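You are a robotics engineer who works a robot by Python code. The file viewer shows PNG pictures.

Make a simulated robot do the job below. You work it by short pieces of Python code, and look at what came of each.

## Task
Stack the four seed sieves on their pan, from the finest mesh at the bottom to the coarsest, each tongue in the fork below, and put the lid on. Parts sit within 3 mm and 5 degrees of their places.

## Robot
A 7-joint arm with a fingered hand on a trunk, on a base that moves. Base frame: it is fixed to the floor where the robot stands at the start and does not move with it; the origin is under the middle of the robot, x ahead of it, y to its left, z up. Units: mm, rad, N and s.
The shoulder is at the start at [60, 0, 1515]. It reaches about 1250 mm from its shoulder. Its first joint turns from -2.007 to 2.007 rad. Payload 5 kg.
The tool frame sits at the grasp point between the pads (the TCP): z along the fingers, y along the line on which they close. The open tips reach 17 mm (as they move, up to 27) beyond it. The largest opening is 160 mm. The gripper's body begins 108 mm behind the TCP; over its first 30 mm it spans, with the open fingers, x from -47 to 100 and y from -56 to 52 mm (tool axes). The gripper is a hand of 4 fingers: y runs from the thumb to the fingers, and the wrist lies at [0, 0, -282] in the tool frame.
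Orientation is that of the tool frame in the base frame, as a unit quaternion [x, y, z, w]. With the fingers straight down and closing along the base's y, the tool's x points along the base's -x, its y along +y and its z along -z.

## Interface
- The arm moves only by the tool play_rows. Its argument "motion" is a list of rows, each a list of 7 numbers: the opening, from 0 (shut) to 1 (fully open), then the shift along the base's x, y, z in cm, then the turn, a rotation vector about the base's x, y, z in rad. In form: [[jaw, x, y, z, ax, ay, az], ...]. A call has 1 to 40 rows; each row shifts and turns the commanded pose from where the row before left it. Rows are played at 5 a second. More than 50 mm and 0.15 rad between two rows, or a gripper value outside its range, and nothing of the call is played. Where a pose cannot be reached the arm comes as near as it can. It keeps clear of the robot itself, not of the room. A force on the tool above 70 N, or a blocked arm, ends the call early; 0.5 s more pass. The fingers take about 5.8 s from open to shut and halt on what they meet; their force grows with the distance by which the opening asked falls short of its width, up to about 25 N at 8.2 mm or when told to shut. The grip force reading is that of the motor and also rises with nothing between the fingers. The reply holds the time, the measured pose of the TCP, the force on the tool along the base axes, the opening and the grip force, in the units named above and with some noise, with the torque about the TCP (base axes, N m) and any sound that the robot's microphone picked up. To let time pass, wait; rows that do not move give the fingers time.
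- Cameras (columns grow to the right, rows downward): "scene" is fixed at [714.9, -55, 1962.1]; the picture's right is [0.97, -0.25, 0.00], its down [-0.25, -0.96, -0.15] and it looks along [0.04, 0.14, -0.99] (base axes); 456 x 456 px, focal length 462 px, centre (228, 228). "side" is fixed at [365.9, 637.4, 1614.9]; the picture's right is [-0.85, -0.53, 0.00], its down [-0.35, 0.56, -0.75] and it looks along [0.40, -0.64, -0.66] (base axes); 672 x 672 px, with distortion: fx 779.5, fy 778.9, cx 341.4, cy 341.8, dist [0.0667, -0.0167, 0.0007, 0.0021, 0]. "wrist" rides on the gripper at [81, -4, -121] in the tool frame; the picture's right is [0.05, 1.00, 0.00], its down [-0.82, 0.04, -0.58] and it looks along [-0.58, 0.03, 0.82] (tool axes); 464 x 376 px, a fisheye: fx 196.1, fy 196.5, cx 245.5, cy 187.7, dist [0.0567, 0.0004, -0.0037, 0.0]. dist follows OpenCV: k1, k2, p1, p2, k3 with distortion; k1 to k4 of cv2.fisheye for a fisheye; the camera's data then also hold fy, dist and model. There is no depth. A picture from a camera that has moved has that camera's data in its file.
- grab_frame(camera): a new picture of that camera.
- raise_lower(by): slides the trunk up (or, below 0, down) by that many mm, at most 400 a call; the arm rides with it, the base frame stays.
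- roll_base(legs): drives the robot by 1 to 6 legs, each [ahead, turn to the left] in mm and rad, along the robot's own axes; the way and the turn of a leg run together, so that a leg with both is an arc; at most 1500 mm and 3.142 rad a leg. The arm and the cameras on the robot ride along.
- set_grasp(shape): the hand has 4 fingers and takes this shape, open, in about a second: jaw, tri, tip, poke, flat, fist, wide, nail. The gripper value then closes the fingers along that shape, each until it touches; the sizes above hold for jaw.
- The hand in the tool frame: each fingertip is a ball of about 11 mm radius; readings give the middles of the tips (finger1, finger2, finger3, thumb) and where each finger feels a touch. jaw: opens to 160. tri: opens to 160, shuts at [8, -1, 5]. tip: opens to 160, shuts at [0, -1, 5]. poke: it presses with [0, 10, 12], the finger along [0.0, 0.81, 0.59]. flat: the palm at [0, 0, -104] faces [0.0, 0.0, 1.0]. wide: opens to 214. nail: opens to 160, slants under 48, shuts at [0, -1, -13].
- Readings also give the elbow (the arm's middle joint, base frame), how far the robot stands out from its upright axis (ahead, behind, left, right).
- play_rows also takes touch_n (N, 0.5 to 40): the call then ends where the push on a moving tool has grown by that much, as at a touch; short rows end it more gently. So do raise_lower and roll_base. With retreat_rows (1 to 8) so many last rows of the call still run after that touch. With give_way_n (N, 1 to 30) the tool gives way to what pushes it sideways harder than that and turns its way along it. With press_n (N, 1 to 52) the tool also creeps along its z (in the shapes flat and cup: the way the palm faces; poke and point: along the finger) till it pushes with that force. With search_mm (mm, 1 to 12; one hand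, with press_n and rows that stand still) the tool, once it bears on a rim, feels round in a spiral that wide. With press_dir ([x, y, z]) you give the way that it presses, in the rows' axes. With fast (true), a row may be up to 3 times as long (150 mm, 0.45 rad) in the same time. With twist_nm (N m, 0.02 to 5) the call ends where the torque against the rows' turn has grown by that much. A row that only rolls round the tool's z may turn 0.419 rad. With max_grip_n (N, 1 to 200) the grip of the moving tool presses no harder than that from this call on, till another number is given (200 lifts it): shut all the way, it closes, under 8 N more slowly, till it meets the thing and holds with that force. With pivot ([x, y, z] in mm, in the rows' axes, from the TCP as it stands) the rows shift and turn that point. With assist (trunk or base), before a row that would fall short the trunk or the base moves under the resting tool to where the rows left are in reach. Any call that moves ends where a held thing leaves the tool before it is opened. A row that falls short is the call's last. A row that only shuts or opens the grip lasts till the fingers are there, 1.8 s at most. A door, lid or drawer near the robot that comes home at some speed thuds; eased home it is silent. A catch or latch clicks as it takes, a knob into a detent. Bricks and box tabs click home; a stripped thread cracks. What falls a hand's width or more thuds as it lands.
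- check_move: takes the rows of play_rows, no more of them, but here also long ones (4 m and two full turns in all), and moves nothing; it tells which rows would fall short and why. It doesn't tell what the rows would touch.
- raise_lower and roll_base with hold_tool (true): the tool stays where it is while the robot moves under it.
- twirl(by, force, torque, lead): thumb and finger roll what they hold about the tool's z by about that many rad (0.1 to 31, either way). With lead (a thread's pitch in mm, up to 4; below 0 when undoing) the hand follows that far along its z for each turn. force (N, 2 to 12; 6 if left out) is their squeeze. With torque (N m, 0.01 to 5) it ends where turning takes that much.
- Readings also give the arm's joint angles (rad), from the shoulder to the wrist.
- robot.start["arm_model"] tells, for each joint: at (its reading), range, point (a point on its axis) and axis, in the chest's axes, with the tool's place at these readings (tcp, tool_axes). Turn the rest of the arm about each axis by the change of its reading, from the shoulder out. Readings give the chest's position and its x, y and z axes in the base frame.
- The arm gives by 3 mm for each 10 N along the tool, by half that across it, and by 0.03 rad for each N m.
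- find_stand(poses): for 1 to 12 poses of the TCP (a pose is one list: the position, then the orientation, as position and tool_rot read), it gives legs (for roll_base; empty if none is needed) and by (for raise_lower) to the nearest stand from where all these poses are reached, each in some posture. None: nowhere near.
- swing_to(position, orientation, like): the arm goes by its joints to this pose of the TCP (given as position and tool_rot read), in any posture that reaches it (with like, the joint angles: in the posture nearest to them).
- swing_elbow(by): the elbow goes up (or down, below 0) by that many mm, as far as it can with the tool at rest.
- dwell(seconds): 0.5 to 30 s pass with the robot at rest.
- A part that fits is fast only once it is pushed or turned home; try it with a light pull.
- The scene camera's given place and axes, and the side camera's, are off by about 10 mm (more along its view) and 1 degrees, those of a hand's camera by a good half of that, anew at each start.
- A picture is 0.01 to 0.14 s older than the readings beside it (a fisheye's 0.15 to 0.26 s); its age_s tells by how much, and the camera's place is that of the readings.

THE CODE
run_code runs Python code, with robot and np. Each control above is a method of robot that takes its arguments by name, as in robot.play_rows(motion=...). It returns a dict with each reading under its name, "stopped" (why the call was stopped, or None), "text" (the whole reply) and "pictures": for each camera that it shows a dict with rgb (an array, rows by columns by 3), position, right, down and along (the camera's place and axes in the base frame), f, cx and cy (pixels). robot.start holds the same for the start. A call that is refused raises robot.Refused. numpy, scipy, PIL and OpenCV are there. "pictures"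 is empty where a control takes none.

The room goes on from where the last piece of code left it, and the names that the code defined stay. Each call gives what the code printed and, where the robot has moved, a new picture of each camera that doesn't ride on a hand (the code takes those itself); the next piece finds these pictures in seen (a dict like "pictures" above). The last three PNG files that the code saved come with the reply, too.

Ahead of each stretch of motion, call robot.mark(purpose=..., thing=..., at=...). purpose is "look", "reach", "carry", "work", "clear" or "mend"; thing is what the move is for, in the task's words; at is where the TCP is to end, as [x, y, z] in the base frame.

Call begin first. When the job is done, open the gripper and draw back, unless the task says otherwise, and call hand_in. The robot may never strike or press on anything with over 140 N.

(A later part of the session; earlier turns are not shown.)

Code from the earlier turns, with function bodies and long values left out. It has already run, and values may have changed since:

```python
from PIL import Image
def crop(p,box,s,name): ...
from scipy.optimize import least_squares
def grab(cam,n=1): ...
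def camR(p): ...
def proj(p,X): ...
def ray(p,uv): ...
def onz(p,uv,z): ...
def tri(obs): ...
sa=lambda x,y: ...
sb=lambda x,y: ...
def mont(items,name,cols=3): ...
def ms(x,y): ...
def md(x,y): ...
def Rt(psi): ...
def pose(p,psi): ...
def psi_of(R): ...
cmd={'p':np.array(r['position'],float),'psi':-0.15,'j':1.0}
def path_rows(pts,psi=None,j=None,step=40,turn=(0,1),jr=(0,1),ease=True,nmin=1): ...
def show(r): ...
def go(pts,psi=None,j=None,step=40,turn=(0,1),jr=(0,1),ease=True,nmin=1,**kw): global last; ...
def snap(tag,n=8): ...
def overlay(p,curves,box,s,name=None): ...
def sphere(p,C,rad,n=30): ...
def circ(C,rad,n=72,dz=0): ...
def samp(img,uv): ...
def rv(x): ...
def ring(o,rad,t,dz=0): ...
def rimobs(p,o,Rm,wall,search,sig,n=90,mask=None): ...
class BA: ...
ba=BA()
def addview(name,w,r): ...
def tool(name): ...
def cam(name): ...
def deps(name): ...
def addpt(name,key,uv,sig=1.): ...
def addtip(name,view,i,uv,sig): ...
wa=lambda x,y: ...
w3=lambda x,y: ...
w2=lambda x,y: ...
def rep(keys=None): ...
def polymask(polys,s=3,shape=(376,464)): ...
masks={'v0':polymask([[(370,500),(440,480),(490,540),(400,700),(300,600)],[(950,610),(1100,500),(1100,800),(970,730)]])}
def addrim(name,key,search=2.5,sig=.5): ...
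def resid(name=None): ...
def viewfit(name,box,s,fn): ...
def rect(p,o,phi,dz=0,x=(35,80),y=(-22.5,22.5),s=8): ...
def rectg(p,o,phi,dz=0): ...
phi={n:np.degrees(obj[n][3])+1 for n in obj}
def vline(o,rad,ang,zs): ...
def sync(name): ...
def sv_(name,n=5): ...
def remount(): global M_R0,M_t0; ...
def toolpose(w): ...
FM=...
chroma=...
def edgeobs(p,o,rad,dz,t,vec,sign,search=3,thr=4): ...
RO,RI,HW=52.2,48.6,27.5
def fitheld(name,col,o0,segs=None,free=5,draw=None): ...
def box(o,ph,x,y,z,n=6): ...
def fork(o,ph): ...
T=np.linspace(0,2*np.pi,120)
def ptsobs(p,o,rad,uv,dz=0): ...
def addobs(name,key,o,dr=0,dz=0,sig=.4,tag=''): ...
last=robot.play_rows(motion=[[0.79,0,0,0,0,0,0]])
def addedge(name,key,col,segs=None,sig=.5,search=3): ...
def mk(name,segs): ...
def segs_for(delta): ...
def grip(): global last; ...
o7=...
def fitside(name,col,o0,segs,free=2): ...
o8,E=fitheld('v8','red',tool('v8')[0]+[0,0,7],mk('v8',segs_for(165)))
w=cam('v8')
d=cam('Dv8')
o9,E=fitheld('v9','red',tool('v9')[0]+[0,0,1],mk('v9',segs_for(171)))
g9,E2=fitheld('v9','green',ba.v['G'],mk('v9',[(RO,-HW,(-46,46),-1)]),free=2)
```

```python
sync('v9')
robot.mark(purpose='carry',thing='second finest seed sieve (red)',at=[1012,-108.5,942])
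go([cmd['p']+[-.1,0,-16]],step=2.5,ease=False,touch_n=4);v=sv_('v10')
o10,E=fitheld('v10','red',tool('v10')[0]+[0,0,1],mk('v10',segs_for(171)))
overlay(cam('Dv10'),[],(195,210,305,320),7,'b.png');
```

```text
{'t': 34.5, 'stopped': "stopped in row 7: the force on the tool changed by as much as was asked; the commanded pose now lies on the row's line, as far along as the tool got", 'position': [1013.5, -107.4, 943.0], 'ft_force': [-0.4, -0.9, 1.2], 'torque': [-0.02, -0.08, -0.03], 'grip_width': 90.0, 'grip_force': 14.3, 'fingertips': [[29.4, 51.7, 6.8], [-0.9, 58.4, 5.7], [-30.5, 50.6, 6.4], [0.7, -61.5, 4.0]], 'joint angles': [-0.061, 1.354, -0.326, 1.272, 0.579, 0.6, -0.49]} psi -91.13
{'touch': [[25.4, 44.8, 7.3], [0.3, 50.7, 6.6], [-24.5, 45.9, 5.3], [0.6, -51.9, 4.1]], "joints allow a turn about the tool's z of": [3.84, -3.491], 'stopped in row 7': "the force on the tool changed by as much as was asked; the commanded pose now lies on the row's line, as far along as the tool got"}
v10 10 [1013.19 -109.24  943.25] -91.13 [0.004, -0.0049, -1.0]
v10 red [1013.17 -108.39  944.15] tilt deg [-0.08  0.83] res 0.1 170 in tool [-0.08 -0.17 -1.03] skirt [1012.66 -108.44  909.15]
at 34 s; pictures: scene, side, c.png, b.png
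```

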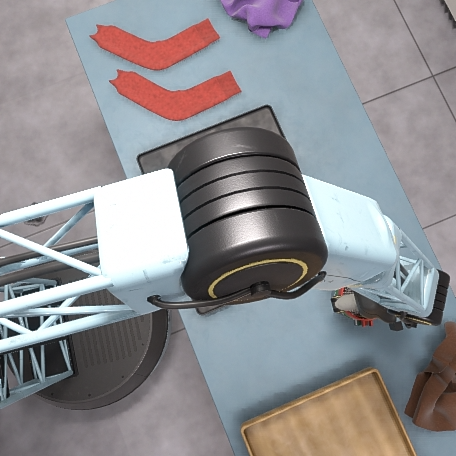

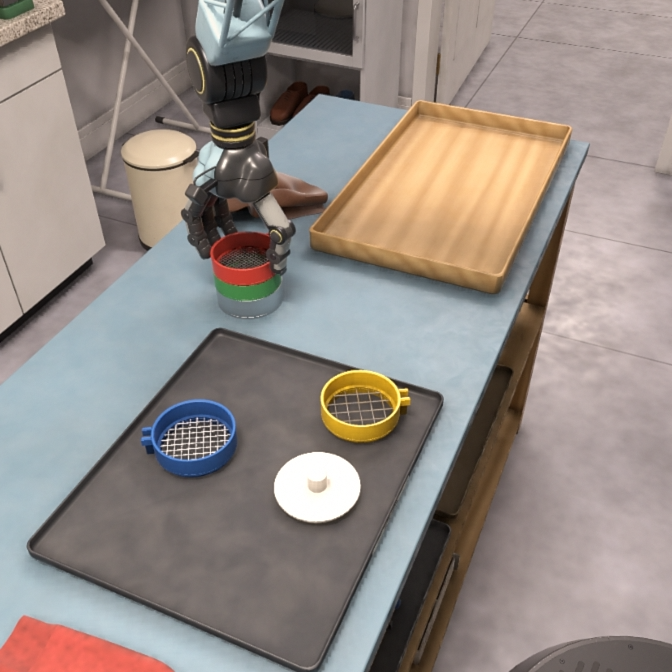

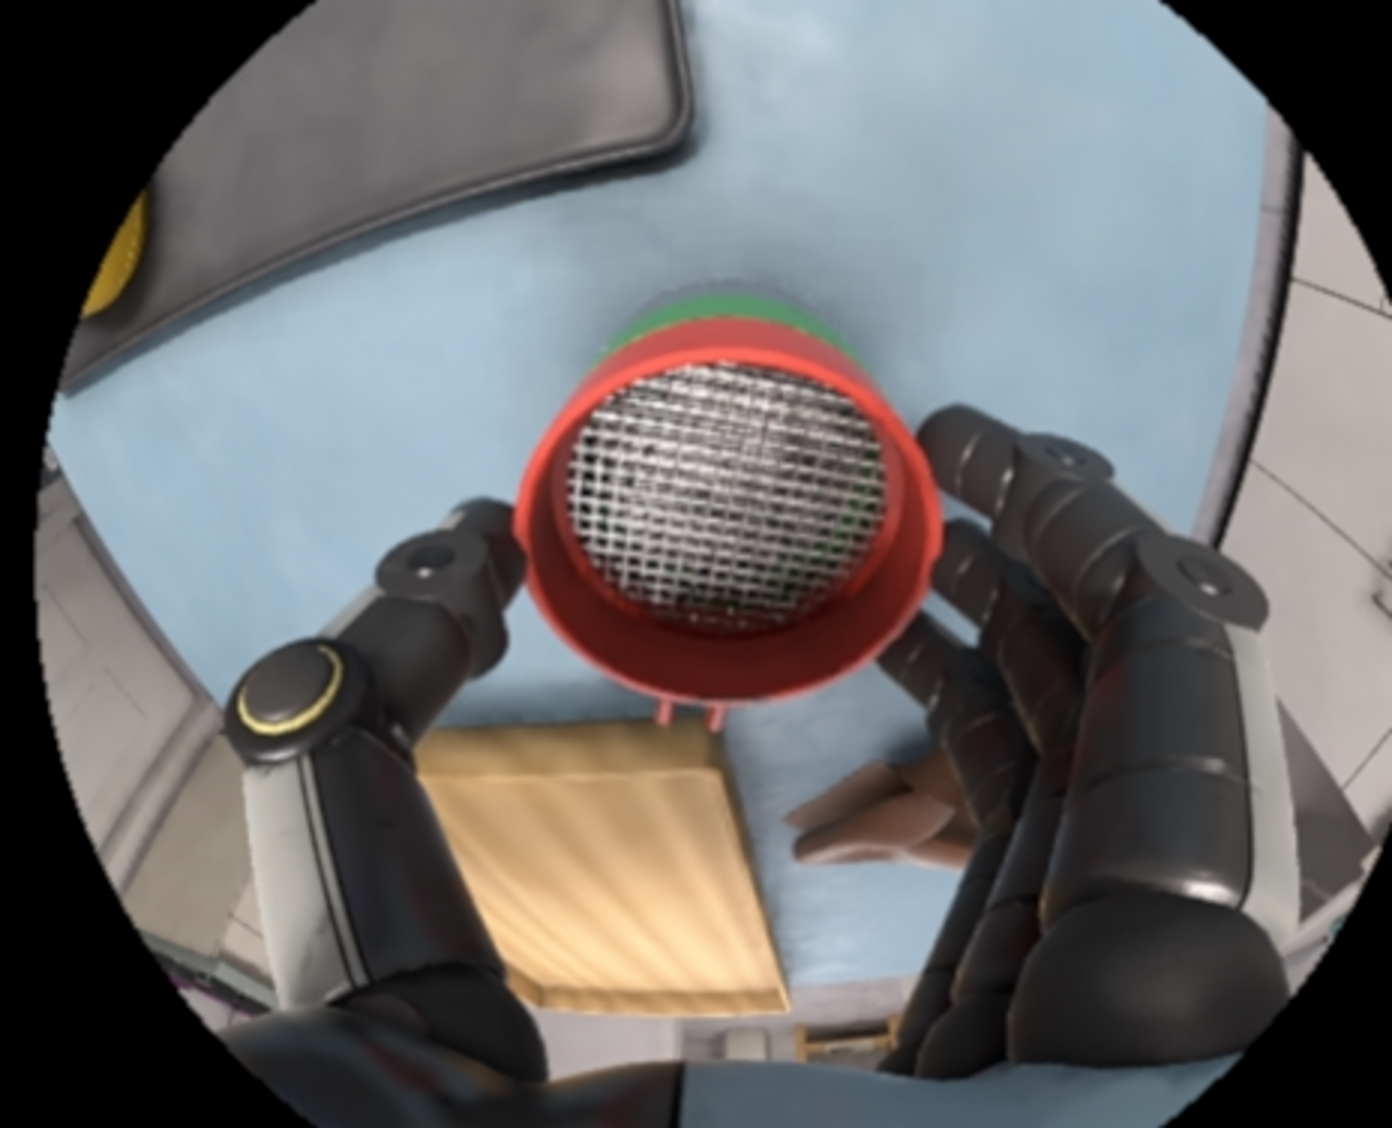

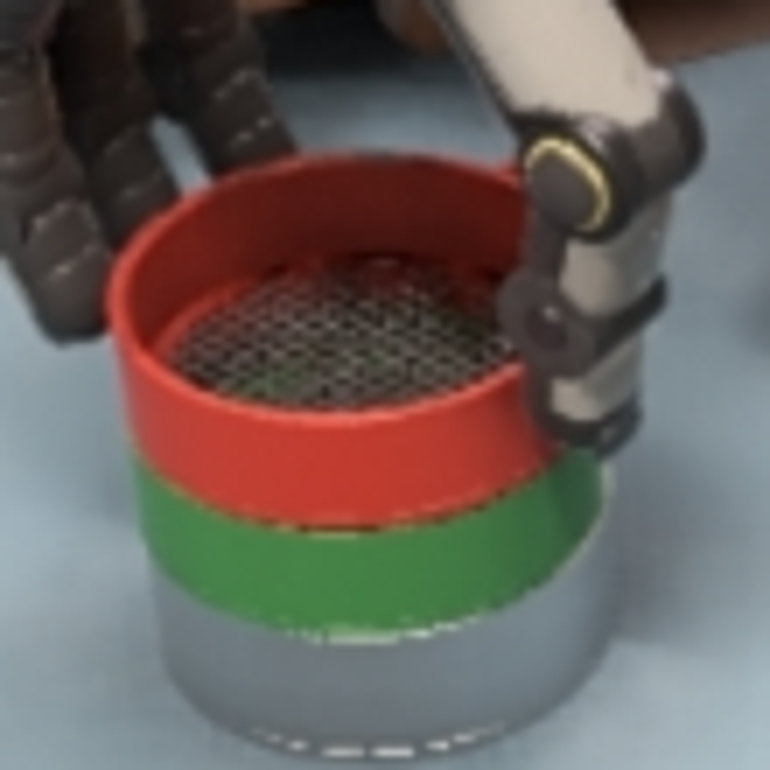

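```python
robot.mark(purpose='clear',thing='second finest seed sieve (red)',at=[1013,-108,943])
last=robot.play_rows(motion=[[0.79,0,0,0,0,0,0]]);cmd['j']=0.79;show(last);v=sv_('v11')
o11,E=fitheld('v11','red',o10,mk('v11',segs_for(171)))
sync('v11');cmd['psi']=psi_of(tool('v11')[1])
B=ba.v['blue'].copy()
robot.mark(purpose='reach',thing='third finest seed sieve (blue)',at=[B[0],B[1],922])
go([cmd['p']+[0,0,55],[B[0],B[1],990],[B[0],B[1],922]],19,turn=(.1,.9),step=36);v=sv_('v12')
remount();masks['v12']=FM
ba.add('Rd',o11[:3])
for i in range(2):
    addedge('v12','blue','blue',segs_for(200));addedge('v11','Rd','red',segs_for(171));addrim('Sv12','Rd',1.5);ba.solve(its=3)
rep(['blue','Rd','mount','pose_v12']);resid('v12');resid('Rd')
o12,E=fitheld('v12','blue',ba.v['blue'],mk('v12',segs_for(200)));print(tool('v12')[0])
Image.fromarray(np.hstack([rectg(cam('v12'),ba.v['blue'],phi['blue']),rectg(cam('v11'),ba.v['Rd'],phi['G']),rectg(cam('Sv12'),ba.v['Rd'],phi['G'])])).save('b.png')
```

```text
{'t': 36.3, 'stopped': None, 'position': [1013.4, -107.3, 942.7], 'ft_force': [-0.4, -0.8, 0.0], 'torque': [-0.02, -0.02, -0.03], 'grip_width': 127.0, 'grip_force': 0.1, 'fingertips': [[30.6, 73.6, 7.4], [0.0, 73.7, 6.5], [-29.7, 73.2, 6.3], [-0.1, -75.6, 3.7]], 'joint angles': [-0.061, 1.356, -0.328, 1.271, 0.579, 0.604, -0.489]} psi -91.13
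{'mean force': [-0.09, -0.04, 0.2], "joints allow a turn about the tool's z of": [3.84, -3.491]}
v11 11 [1012.35 -108.23  942.91] -91.11 [0.0018, -0.0032, -1.0]
v11 red [1012.6  -107.88  943.54] tilt deg [-0.1   0.32] res 0.1 170 in tool [-0.12 -0.27 -0.74] skirt [1012.4  -107.94  908.54]
{'t': 41.0, 'stopped': None, 'position': [873.8, 178.8, 921.4], 'ft_force': [-0.1, 0.0, 0.2], 'torque': [0.06, 0.0, 0.01], 'grip_width': 127.0, 'grip_force': 0.1, 'fingertips': [[30.6, 73.6, 7.4], [0.0, 73.7, 6.5], [-29.7, 73.2, 6.3], [0.0, -75.3, 4.4]], 'joint angles': [-0.26, 1.241, 0.024, 1.628, -0.075, 0.271, -1.566]} psi 19.0
{"joints allow a turn about the tool's z of": [5.585, -2.269]}
v12 12 [873.39 178.07 922.56] 19.11 [-0.0003, 0.0044, -1.0]
blue [876.2394, 179.4638, 890.532] [0.252, 0.233, 0.594]
Rd [1012.0509, -107.9125, 943.3269] [0.296, 0.265, 0.699]
mount [0.005, -0.0045, 0.0102, 0.3836, 2.9177, 4.9977] [0.001, 0.001, 0.001, 0.236, 0.251, 0.562]
pose_v12 [-0.0, 0.0003, -0.0, 0.9276, 0.5129, -0.6941] [0.001, 0.001, 0.001, 0.253, 0.249, 0.24]
('rim', 'v12', 'blue', 'e0') 7 0.24
('rim', 'v12', 'blue', 'e1') 19 0.29
('rim', 'v12', 'blue', 'e2') 21 0.44
('rim', 'v12', 'blue', 'e3') 20 0.7
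('rim', 'v12', 'blue', 'e4') 17 0.13
('rim', 'v11', 'Rd', 'e0') 7 0.37
('rim', 'v11', 'Rd', 'e1') 12 0.15
('rim', 'v11', 'Rd', 'e2') 29 0.2
('rim', 'v11', 'Rd', 'e3') 20 0.23
('rim', 'v11', 'Rd', 'e4') 18 0.1
('rim', 'Sv12', 'Rd') 69 0.23
v12 blue [876.21 179.41 890.49] tilt deg [ 0.22 -0.23] res 0.1 166 in tool [-1.91 -0.27 30.67] skirt [876.34 179.54 855.49]
[874.34 178.91 921.16]
at 41 s; pictures: scene, side, c.png, b.png
```

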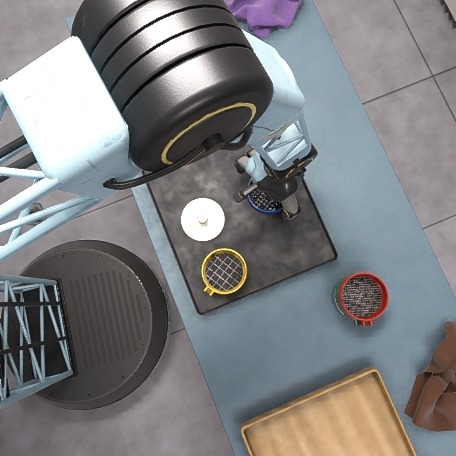

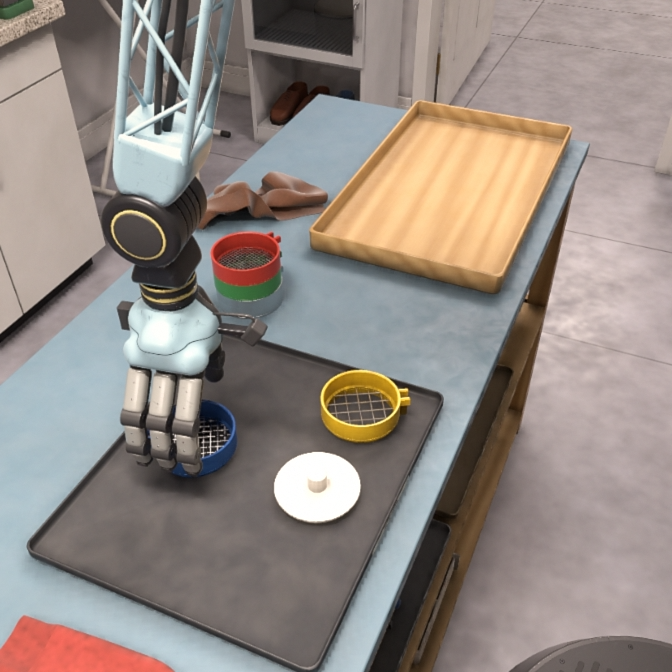

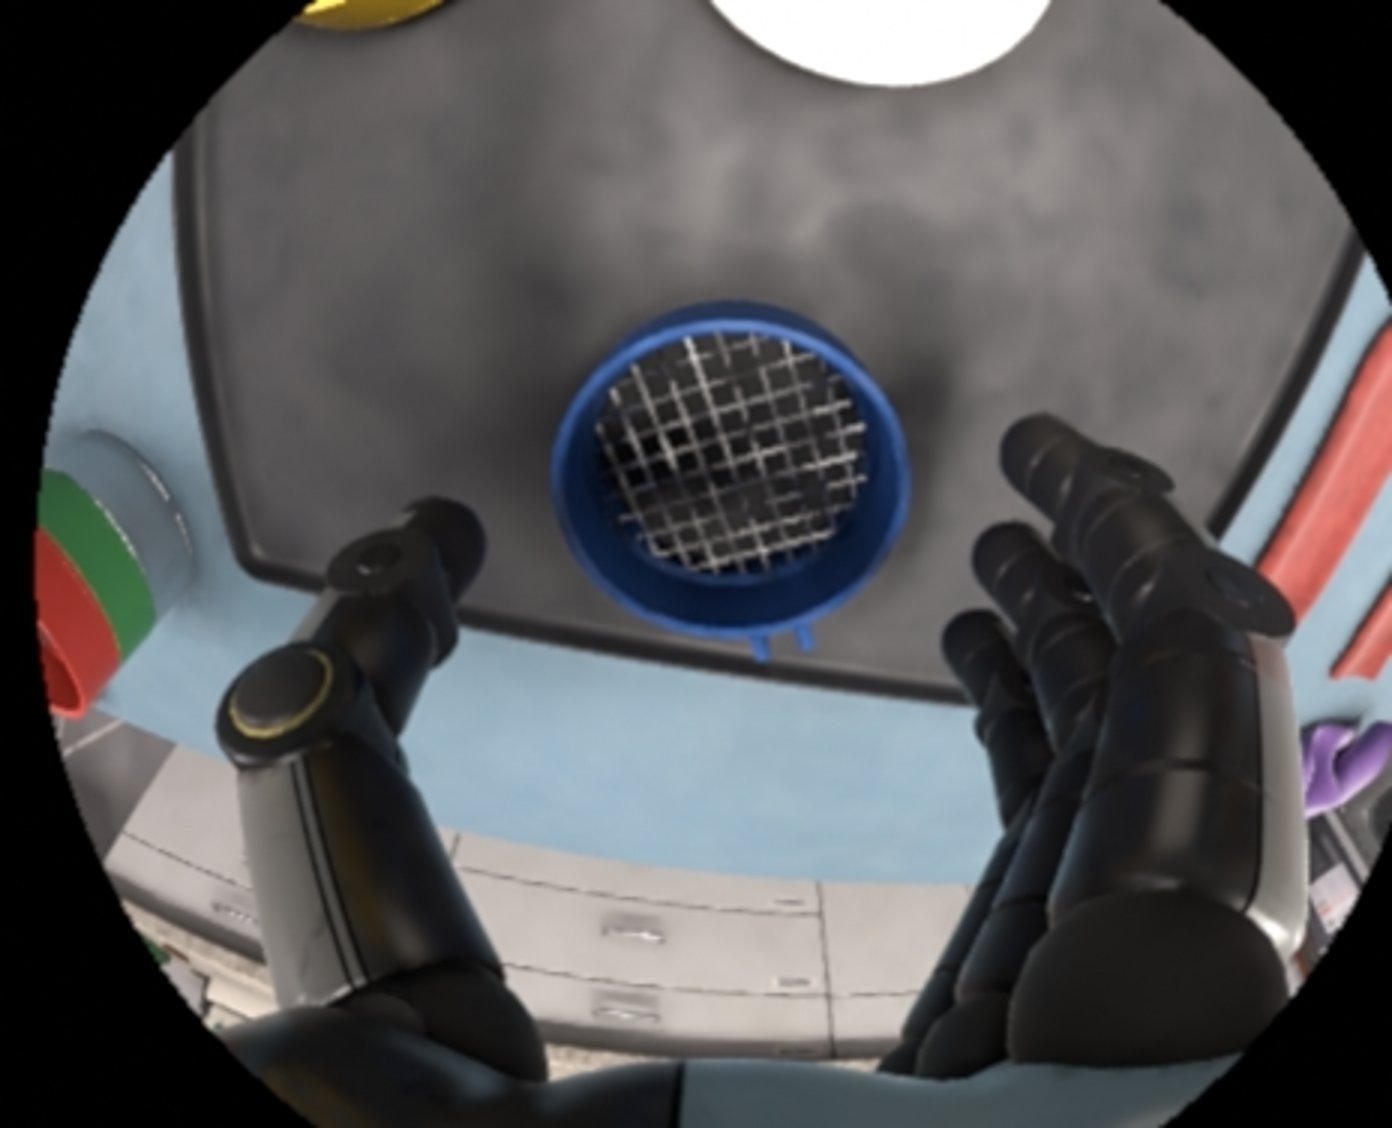

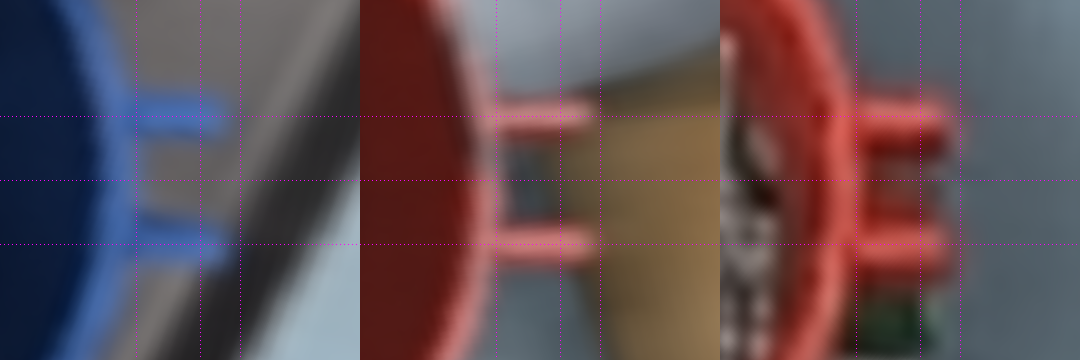

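```python
sync('v12');cmd['psi']=psi_of(tool('v12')[1]);phi['Rd']=-100.5;B=ba.v['blue'].copy();S=ba.v['Rd'].copy()
robot.mark(purpose='reach',thing='third finest seed sieve (blue)',at=[B[0],B[1],884])
go([[B[0],B[1],908],[B[0],B[1],884]],j=0.75,step=12,jr=(0,.8))
if not last['stopped'] and np.linalg.norm(last['ft_force'])<3 and grip():
    v=sv_('v13');o13,E=fitheld('v13','blue',B,mk('v13',segs_for(200)))
    pts=[[B[0],B[1],935],[905,118,1005],[S[0],S[1],1015],[S[0],S[1],988]]
    rows,_=path_rows(pts,-120.4,turn=(.1,.92),step=22);t_=robot.check_move(motion=rows)['text'];print(len(rows),t_)
    if 'every row is in reach' in t_:
        robot.mark(purpose='carry',thing='third finest seed sieve (blue)',at=[S[0],S[1],965])
        go(pts,-120.4,turn=(.1,.92),step=22);v=sv_('v14')
        o14,E=fitheld('v14','blue',tool('v14')[0]+[0,0,5],mk('v14',segs_for(200)))
        g14,E2=fitheld('v14','red',S,mk('v14',[(RO,-HW,(-46,46),-1)]),free=2)
        w=cam('v14');overlay(w,E+E2+[(proj(w,ring(S,r_,T)),(255,0,255)) for r_ in(RO,RI)],(160,75,330,250),6,'a.png')
        Image.fromarray(np.hstack([rectg(cam('v14'),o14,phi['Rd']),rectg(cam('Sv14'),o14,phi['Rd']),rectg(cam('Dv14'),o14,phi['Rd'])])).save('b.png')
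        d=cam('Dv14');overlay(d,[(proj(d,ring(o14,RO,T[::2],z)),(255,255,0)) for z in(0,-HW)]+[(proj(d,ring(S,RO,T[::2],z)),(255,0,255)) for z in(0,-HW)],(190,195,305,320),8,'c.png')
```

```text
{'t': 42.2, 'stopped': None, 'position': [876.7, 179.5, 885.2], 'ft_force': [-1.2, 0.8, 0.6], 'torque': [0.0, -0.01, 0.0], 'grip_width': 119.5, 'grip_force': 0.0, 'fingertips': [[29.7, 70.0, 7.0], [0.0, 69.3, 6.7], [-29.5, 69.1, 7.5], [0.3, -68.6, 4.8]], 'joint angles': [-0.26, 1.314, 0.026, 1.567, -0.084, 0.26, -1.56]} psi 19.0
{"joints allow a turn about the tool's z of": [5.585, -2.269]}
{'t': 43.8, 'stopped': None, 'position': [876.9, 178.9, 882.9], 'ft_force': [-1.6, 1.2, 0.5], 'torque': [-0.02, -0.01, 0.05], 'grip_width': 90.1, 'grip_force': 14.2, 'fingertips': [[30.1, 50.4, 6.3], [-0.1, 58.4, 5.3], [-29.7, 49.8, 6.0], [0.6, -63.0, 4.6]], 'joint angles': [-0.258, 1.314, 0.026, 1.567, -0.084, 0.258, -1.56]} psi 19.0
{'mean force': [0.01, -0.19, 0.14], 'touch': [[25.6, 43.1, 6.6], [1.0, 50.2, 5.5], [-27.2, 41.6, 6.3], [-0.8, -53.4, 3.7]], "joints allow a turn about the tool's z of": [5.585, -2.269]}
v13 13 [877.71 180.02 882.58] 19.06 [-0.0, 0.0051, -1.0]
v13 blue [877.78 178.23 890.79] tilt deg [-0.06 -0.28] res 0.11 168 in tool [-0.06 -1.28 -8.06] skirt [877.96 178.19 855.79]
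26 every row is in reach
fingertips at the last pose, as now bent (base frame): [[1071.0, -107.0, 982.0], [1063.0, -137.0, 982.0], [1041.0, -159.0, 982.0], [959.0, -76.0, 984.0]]
{'t': 49.4, 'stopped': None, 'position': [1012.3, -108.7, 988.0], 'ft_force': [-0.1, -0.2, -1.2], 'torque': [0.01, 0.03, 0.02], 'grip_width': 90.1, 'grip_force': 14.5, 'fingertips': [[30.1, 50.4, 6.3], [-0.1, 58.4, 5.3], [-29.7, 49.8, 6.0], [0.6, -63.0, 4.6]], 'joint angles': [-0.14, 1.304, -0.452, 1.326, 0.737, 0.675, -0.079]} psi -120.16
{'touch': [[26.6, 42.9, 5.9], [1.1, 50.5, 6.1], [-27.0, 41.6, 5.7], [-0.9, -53.6, 4.1]], "joints allow a turn about the tool's z of": [3.316, -4.014]}
v14 14 [1013.71 -105.9   988.57] -120.2 [0.0028, -0.0021, -1.0]
v14 blue [1011.8  -106.64  995.91] tilt deg [-0.2   0.63] res 0.12 166 in tool [-0.04 -1.34 -7.63] skirt [1011.42 -106.76  960.91]
v14 red [1010.86 -107.91  943.33] tilt deg [0. 0.] res 0.18 43 in tool [-1.59 -1.73 44.95] skirt [1010.86 -107.91  908.33]
at 49 s; pictures: scene, side, a.png, b.png, c.png
```

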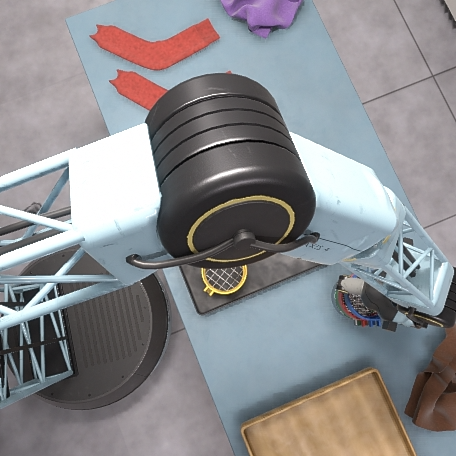

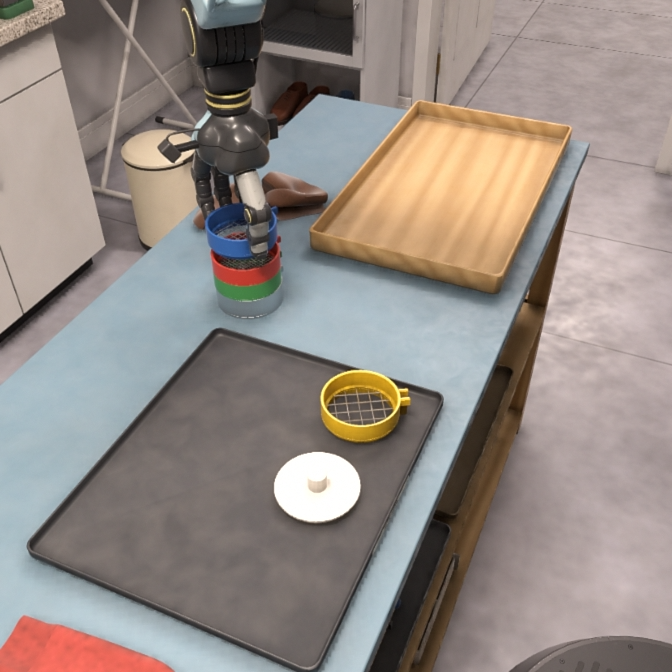

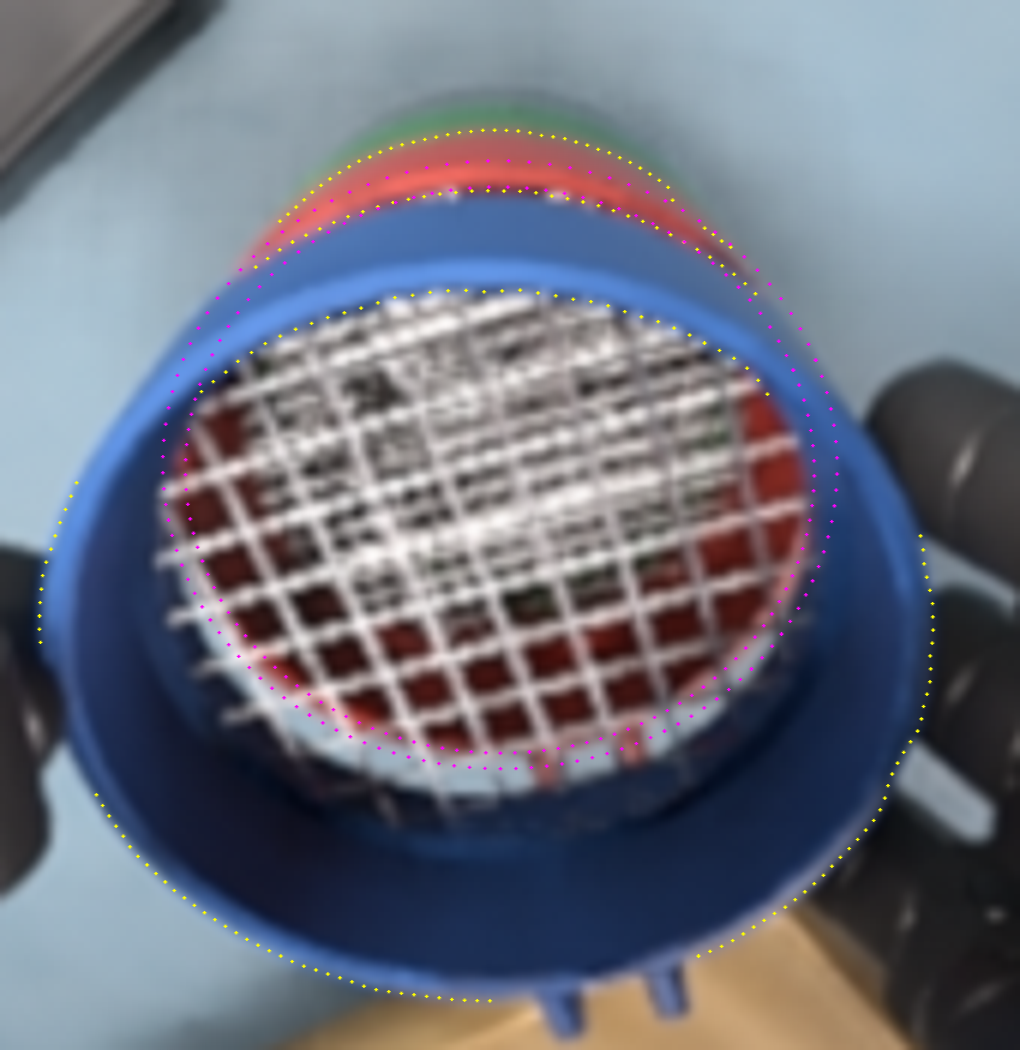

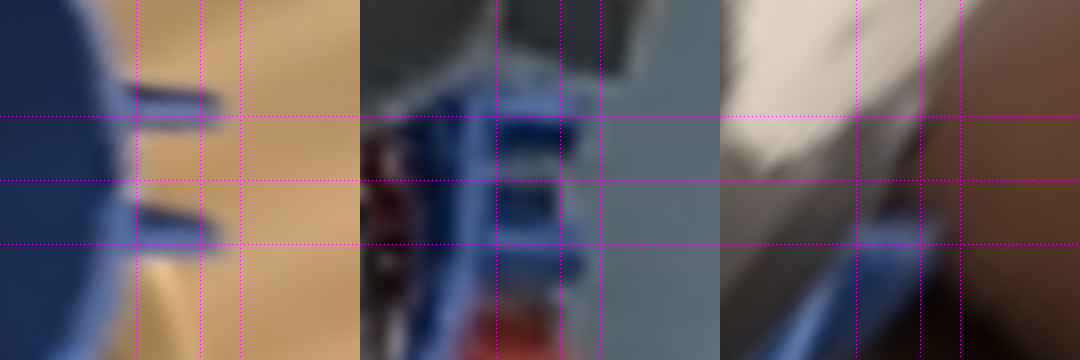

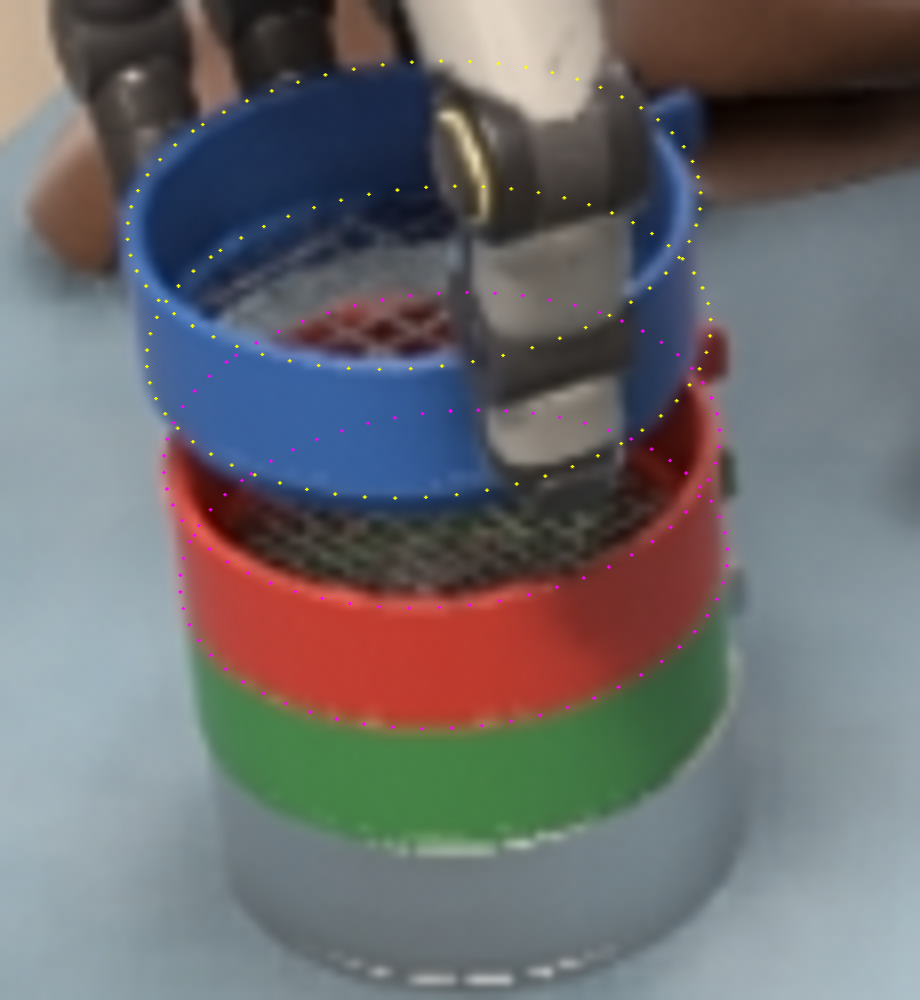

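```python
sync('v14');cmd['psi']=psi_of(tool('v14')[1]);c0=cmd['p']+[-.8,-1.1,0]
robot.mark(purpose='carry',thing='third finest seed sieve (blue)',at=[1012,-108.4,964])
go([c0+[0,0,-10],c0+[0,0,-27.5]],cmd['psi']-.3,turn=(0,.4),step=3,ease=False,touch_n=4);v=sv_('v15')
o15,E=fitheld('v15','blue',tool('v15')[0]+[0,0,7],mk('v15',segs_for(200)))
overlay(cam('Dv15'),[],(190,195,305,320),7,'b.png');
```

```text
{'t': 52.1, 'stopped': "stopped in row 10: the force on the tool changed by as much as was asked; the commanded pose now lies on the row's line, as far along as the tool got", 'position': [1012.4, -109.6, 963.0], 'ft_force': [0.3, -0.5, 1.6], 'torque': [-0.01, -0.01, 0.0], 'grip_width': 90.0, 'grip_force': 14.0, 'fingertips': [[30.1, 50.4, 6.3], [-0.1, 58.4, 5.3], [-29.7, 49.8, 6.0], [0.6, -63.0, 4.6]], 'joint angles': [-0.129, 1.344, -0.44, 1.299, 0.74, 0.656, -0.068]} psi -120.67
{'touch': [[25.0, 42.9, 6.2], [0.9, 49.2, 6.0], [-26.4, 42.1, 6.7], [-0.4, -53.6, 4.4]], "joints allow a turn about the tool's z of": [3.316, -4.014], 'stopped in row 10': "the force on the tool changed by as much as was asked; the commanded pose now lies on the row's line, as far along as the tool got"}
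v15 15 [1012.75 -107.88  962.09] -120.57 [0.0029, -0.0038, -1.0]
v15 blue [1011.24 -108.    970.47] tilt deg [-0.44  0.49] res 0.11 167 in tool [-0.06 -1.49 -7.93] skirt [1010.94 -108.28  935.47]
at 52 s; pictures: scene, side, c.png, b.png
```

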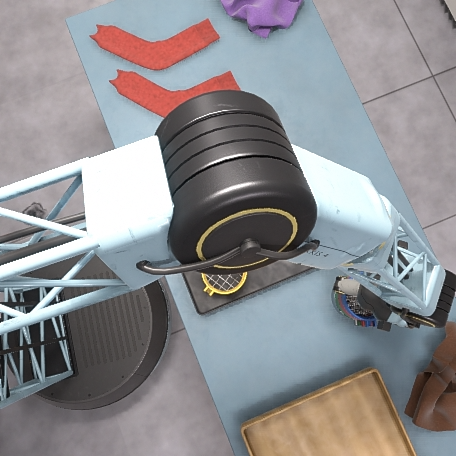

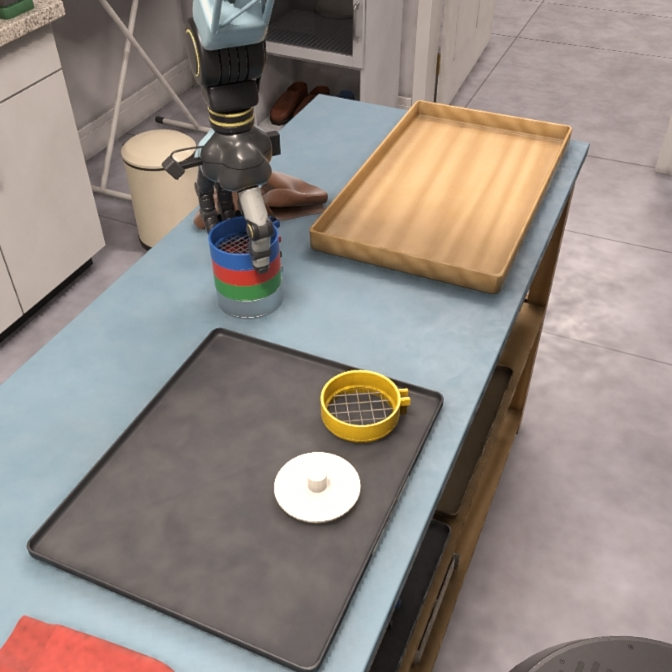

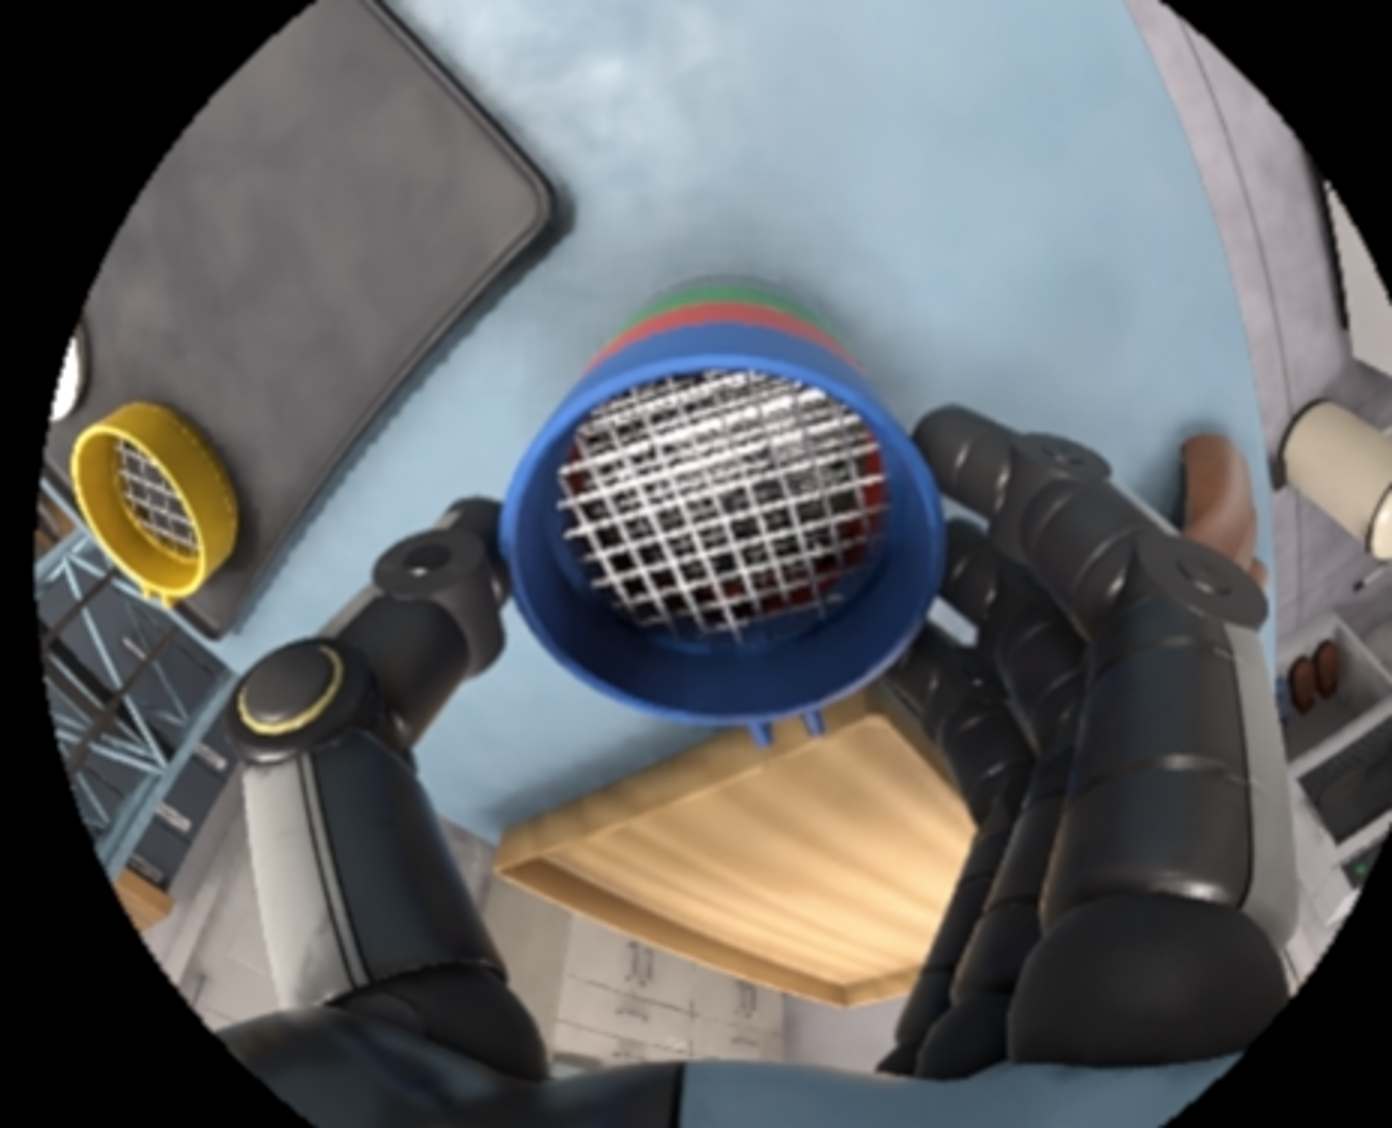

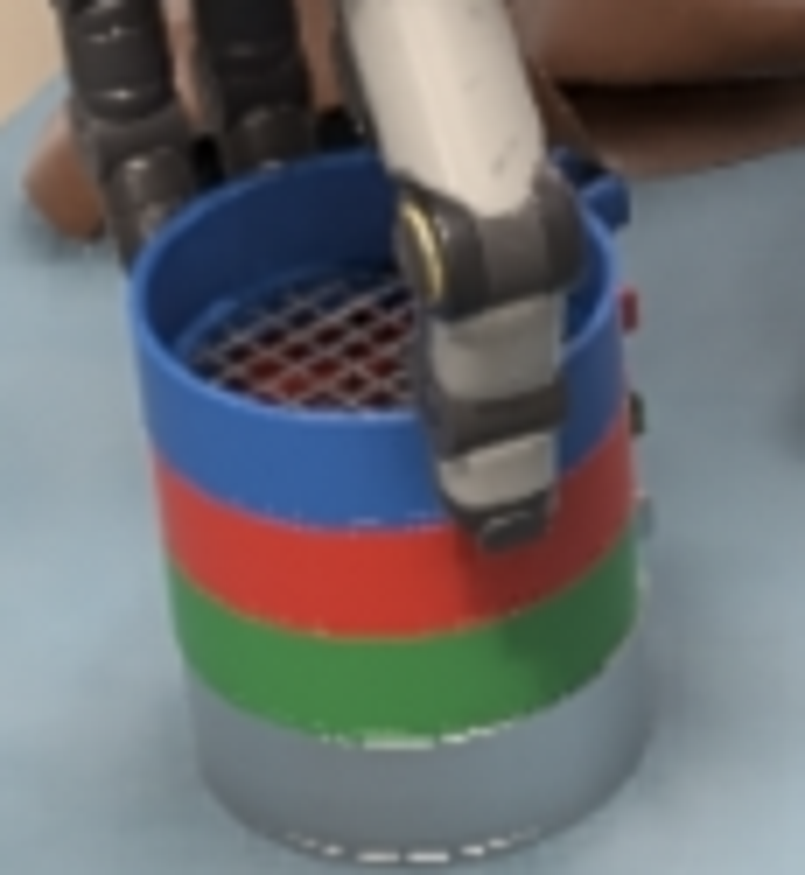

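```python
robot.mark(purpose='clear',thing='third finest seed sieve (blue)',at=[1012,-109,963])
last=robot.play_rows(motion=[[0.79,0,0,0,0,0,0]]);cmd['j']=0.79;show(last);v=sv_('v16')
o16,E=fitheld('v16','blue',o15,mk('v16',segs_for(200)))
sync('v16');cmd['psi']=psi_of(tool('v16')[1])
Y=ba.v['yellow'].copy()
robot.mark(purpose='reach',thing='coarsest seed sieve (yellow)',at=[Y[0],Y[1],922])
go([cmd['p']+[0,0,60],[860,-40,1018],[Y[0],Y[1],965],[Y[0],Y[1],922]],-121,turn=(.1,.9),step=40);v=sv_('v17')
remount();masks['v17']=FM
ba.add('Bl',o16[:3])
for i in range(2):
    addedge('v17','yellow','yellow',segs_for(160));addedge('v16','Bl','blue',segs_for(200));ba.solve(its=3)
rep(['yellow','Bl','mount','pose_v17']);resid('v17');resid('Bl')
o17,E=fitheld('v17','yellow',ba.v['yellow'],mk('v17',segs_for(160)));print(tool('v17')[0])
Image.fromarray(np.hstack([rectg(cam('v17'),ba.v['yellow'],phi['yellow']),rectg(cam('v16'),ba.v['Bl'],phi['Rd']),rectg(cam('Sv17'),ba.v['Bl'],phi['Rd']),rectg(cam('Dv17'),ba.v['Bl'],phi['Rd'])])).save('b.png')
```

```text
{'t': 53.8, 'stopped': None, 'position': [1012.3, -109.4, 962.7], 'ft_force': [0.0, -0.7, -0.5], 'torque': [0.0, 0.0, -0.01], 'grip_width': 127.1, 'grip_force': 0.0, 'fingertips': [[30.5, 72.4, 6.9], [-1.0, 74.6, 5.6], [-30.0, 72.8, 7.3], [0.8, -75.5, 3.8]], 'joint angles': [-0.127, 1.344, -0.44, 1.299, 0.74, 0.658, -0.07]} psi -120.67
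{'mean force': [0.03, -0.15, 0.17], "joints allow a turn about the tool's z of": [3.316, -4.014]}
v16 16 [1012.54 -107.62  961.73] -120.58 [0.0019, -0.0026, -1.0]
v16 blue [1011.06 -107.96  970.05] tilt deg [-0.55  0.71] res 0.19 167 in tool [-0.22 -1.43 -7.83] skirt [1010.62 -108.29  935.05]
{'t': 57.1, 'stopped': None, 'position': [727.9, 21.2, 924.7], 'ft_force': [0.7, 0.1, 0.7], 'torque': [-0.01, -0.03, 0.02], 'grip_width': 127.3, 'grip_force': 0.0, 'fingertips': [[29.5, 74.0, 7.1], [-1.0, 74.6, 5.6], [-30.0, 72.8, 7.3], [0.8, -75.5, 3.8]], 'joint angles': [0.054, 1.178, 0.106, 2.053, 0.864, -0.133, -0.333]} psi -121.08
{"joints allow a turn about the tool's z of": [4.363, -5.411]}
v17 17 [728.74  21.24 923.68] -121.12 [-0.0006, -0.0034, -1.0]
yellow [728.6318, 20.2959, 890.8122] [0.205, 0.213, 0.588]
Bl [1011.1017, -107.7872, 970.5715] [0.437, 0.44, 0.705]
mount [0.0049, -0.0032, 0.0103, 0.6098, 2.9666, 4.8103] [0.001, 0.001, 0.001, 0.216, 0.23, 0.561]
pose_v17 [0.0004, -0.0005, -0.0, 0.8583, 0.0804, -1.2907] [0.001, 0.001, 0.001, 0.255, 0.259, 0.234]
('rim', 'v17', 'yellow', 'e0') 7 0.74
('rim', 'v17', 'yellow', 'e1') 9 0.26
('rim', 'v17', 'yellow', 'e2') 31 0.23
('rim', 'v17', 'yellow', 'e3') 20 0.31
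('rim', 'v17', 'yellow', 'e4') 18 0.21
('rim', 'v16', 'Bl', 'e0') 7 0.49
('rim', 'v16', 'Bl', 'e1') 19 0.41
('rim', 'v16', 'Bl', 'e2') 21 0.77
('rim', 'v16', 'Bl', 'e3') 20 0.92
('rim', 'v16', 'Bl', 'e4') 18 0.2
v17 yellow [728.47  20.41 891.1 ] tilt deg [-0.06 -0.39] res 0.1 169 in tool [-0.81 -0.22 31.87] skirt [728.71  20.37 856.1 ]
[729.11  21.09 922.97]
at 57 s; pictures: scene, side, c.png, b.png
```

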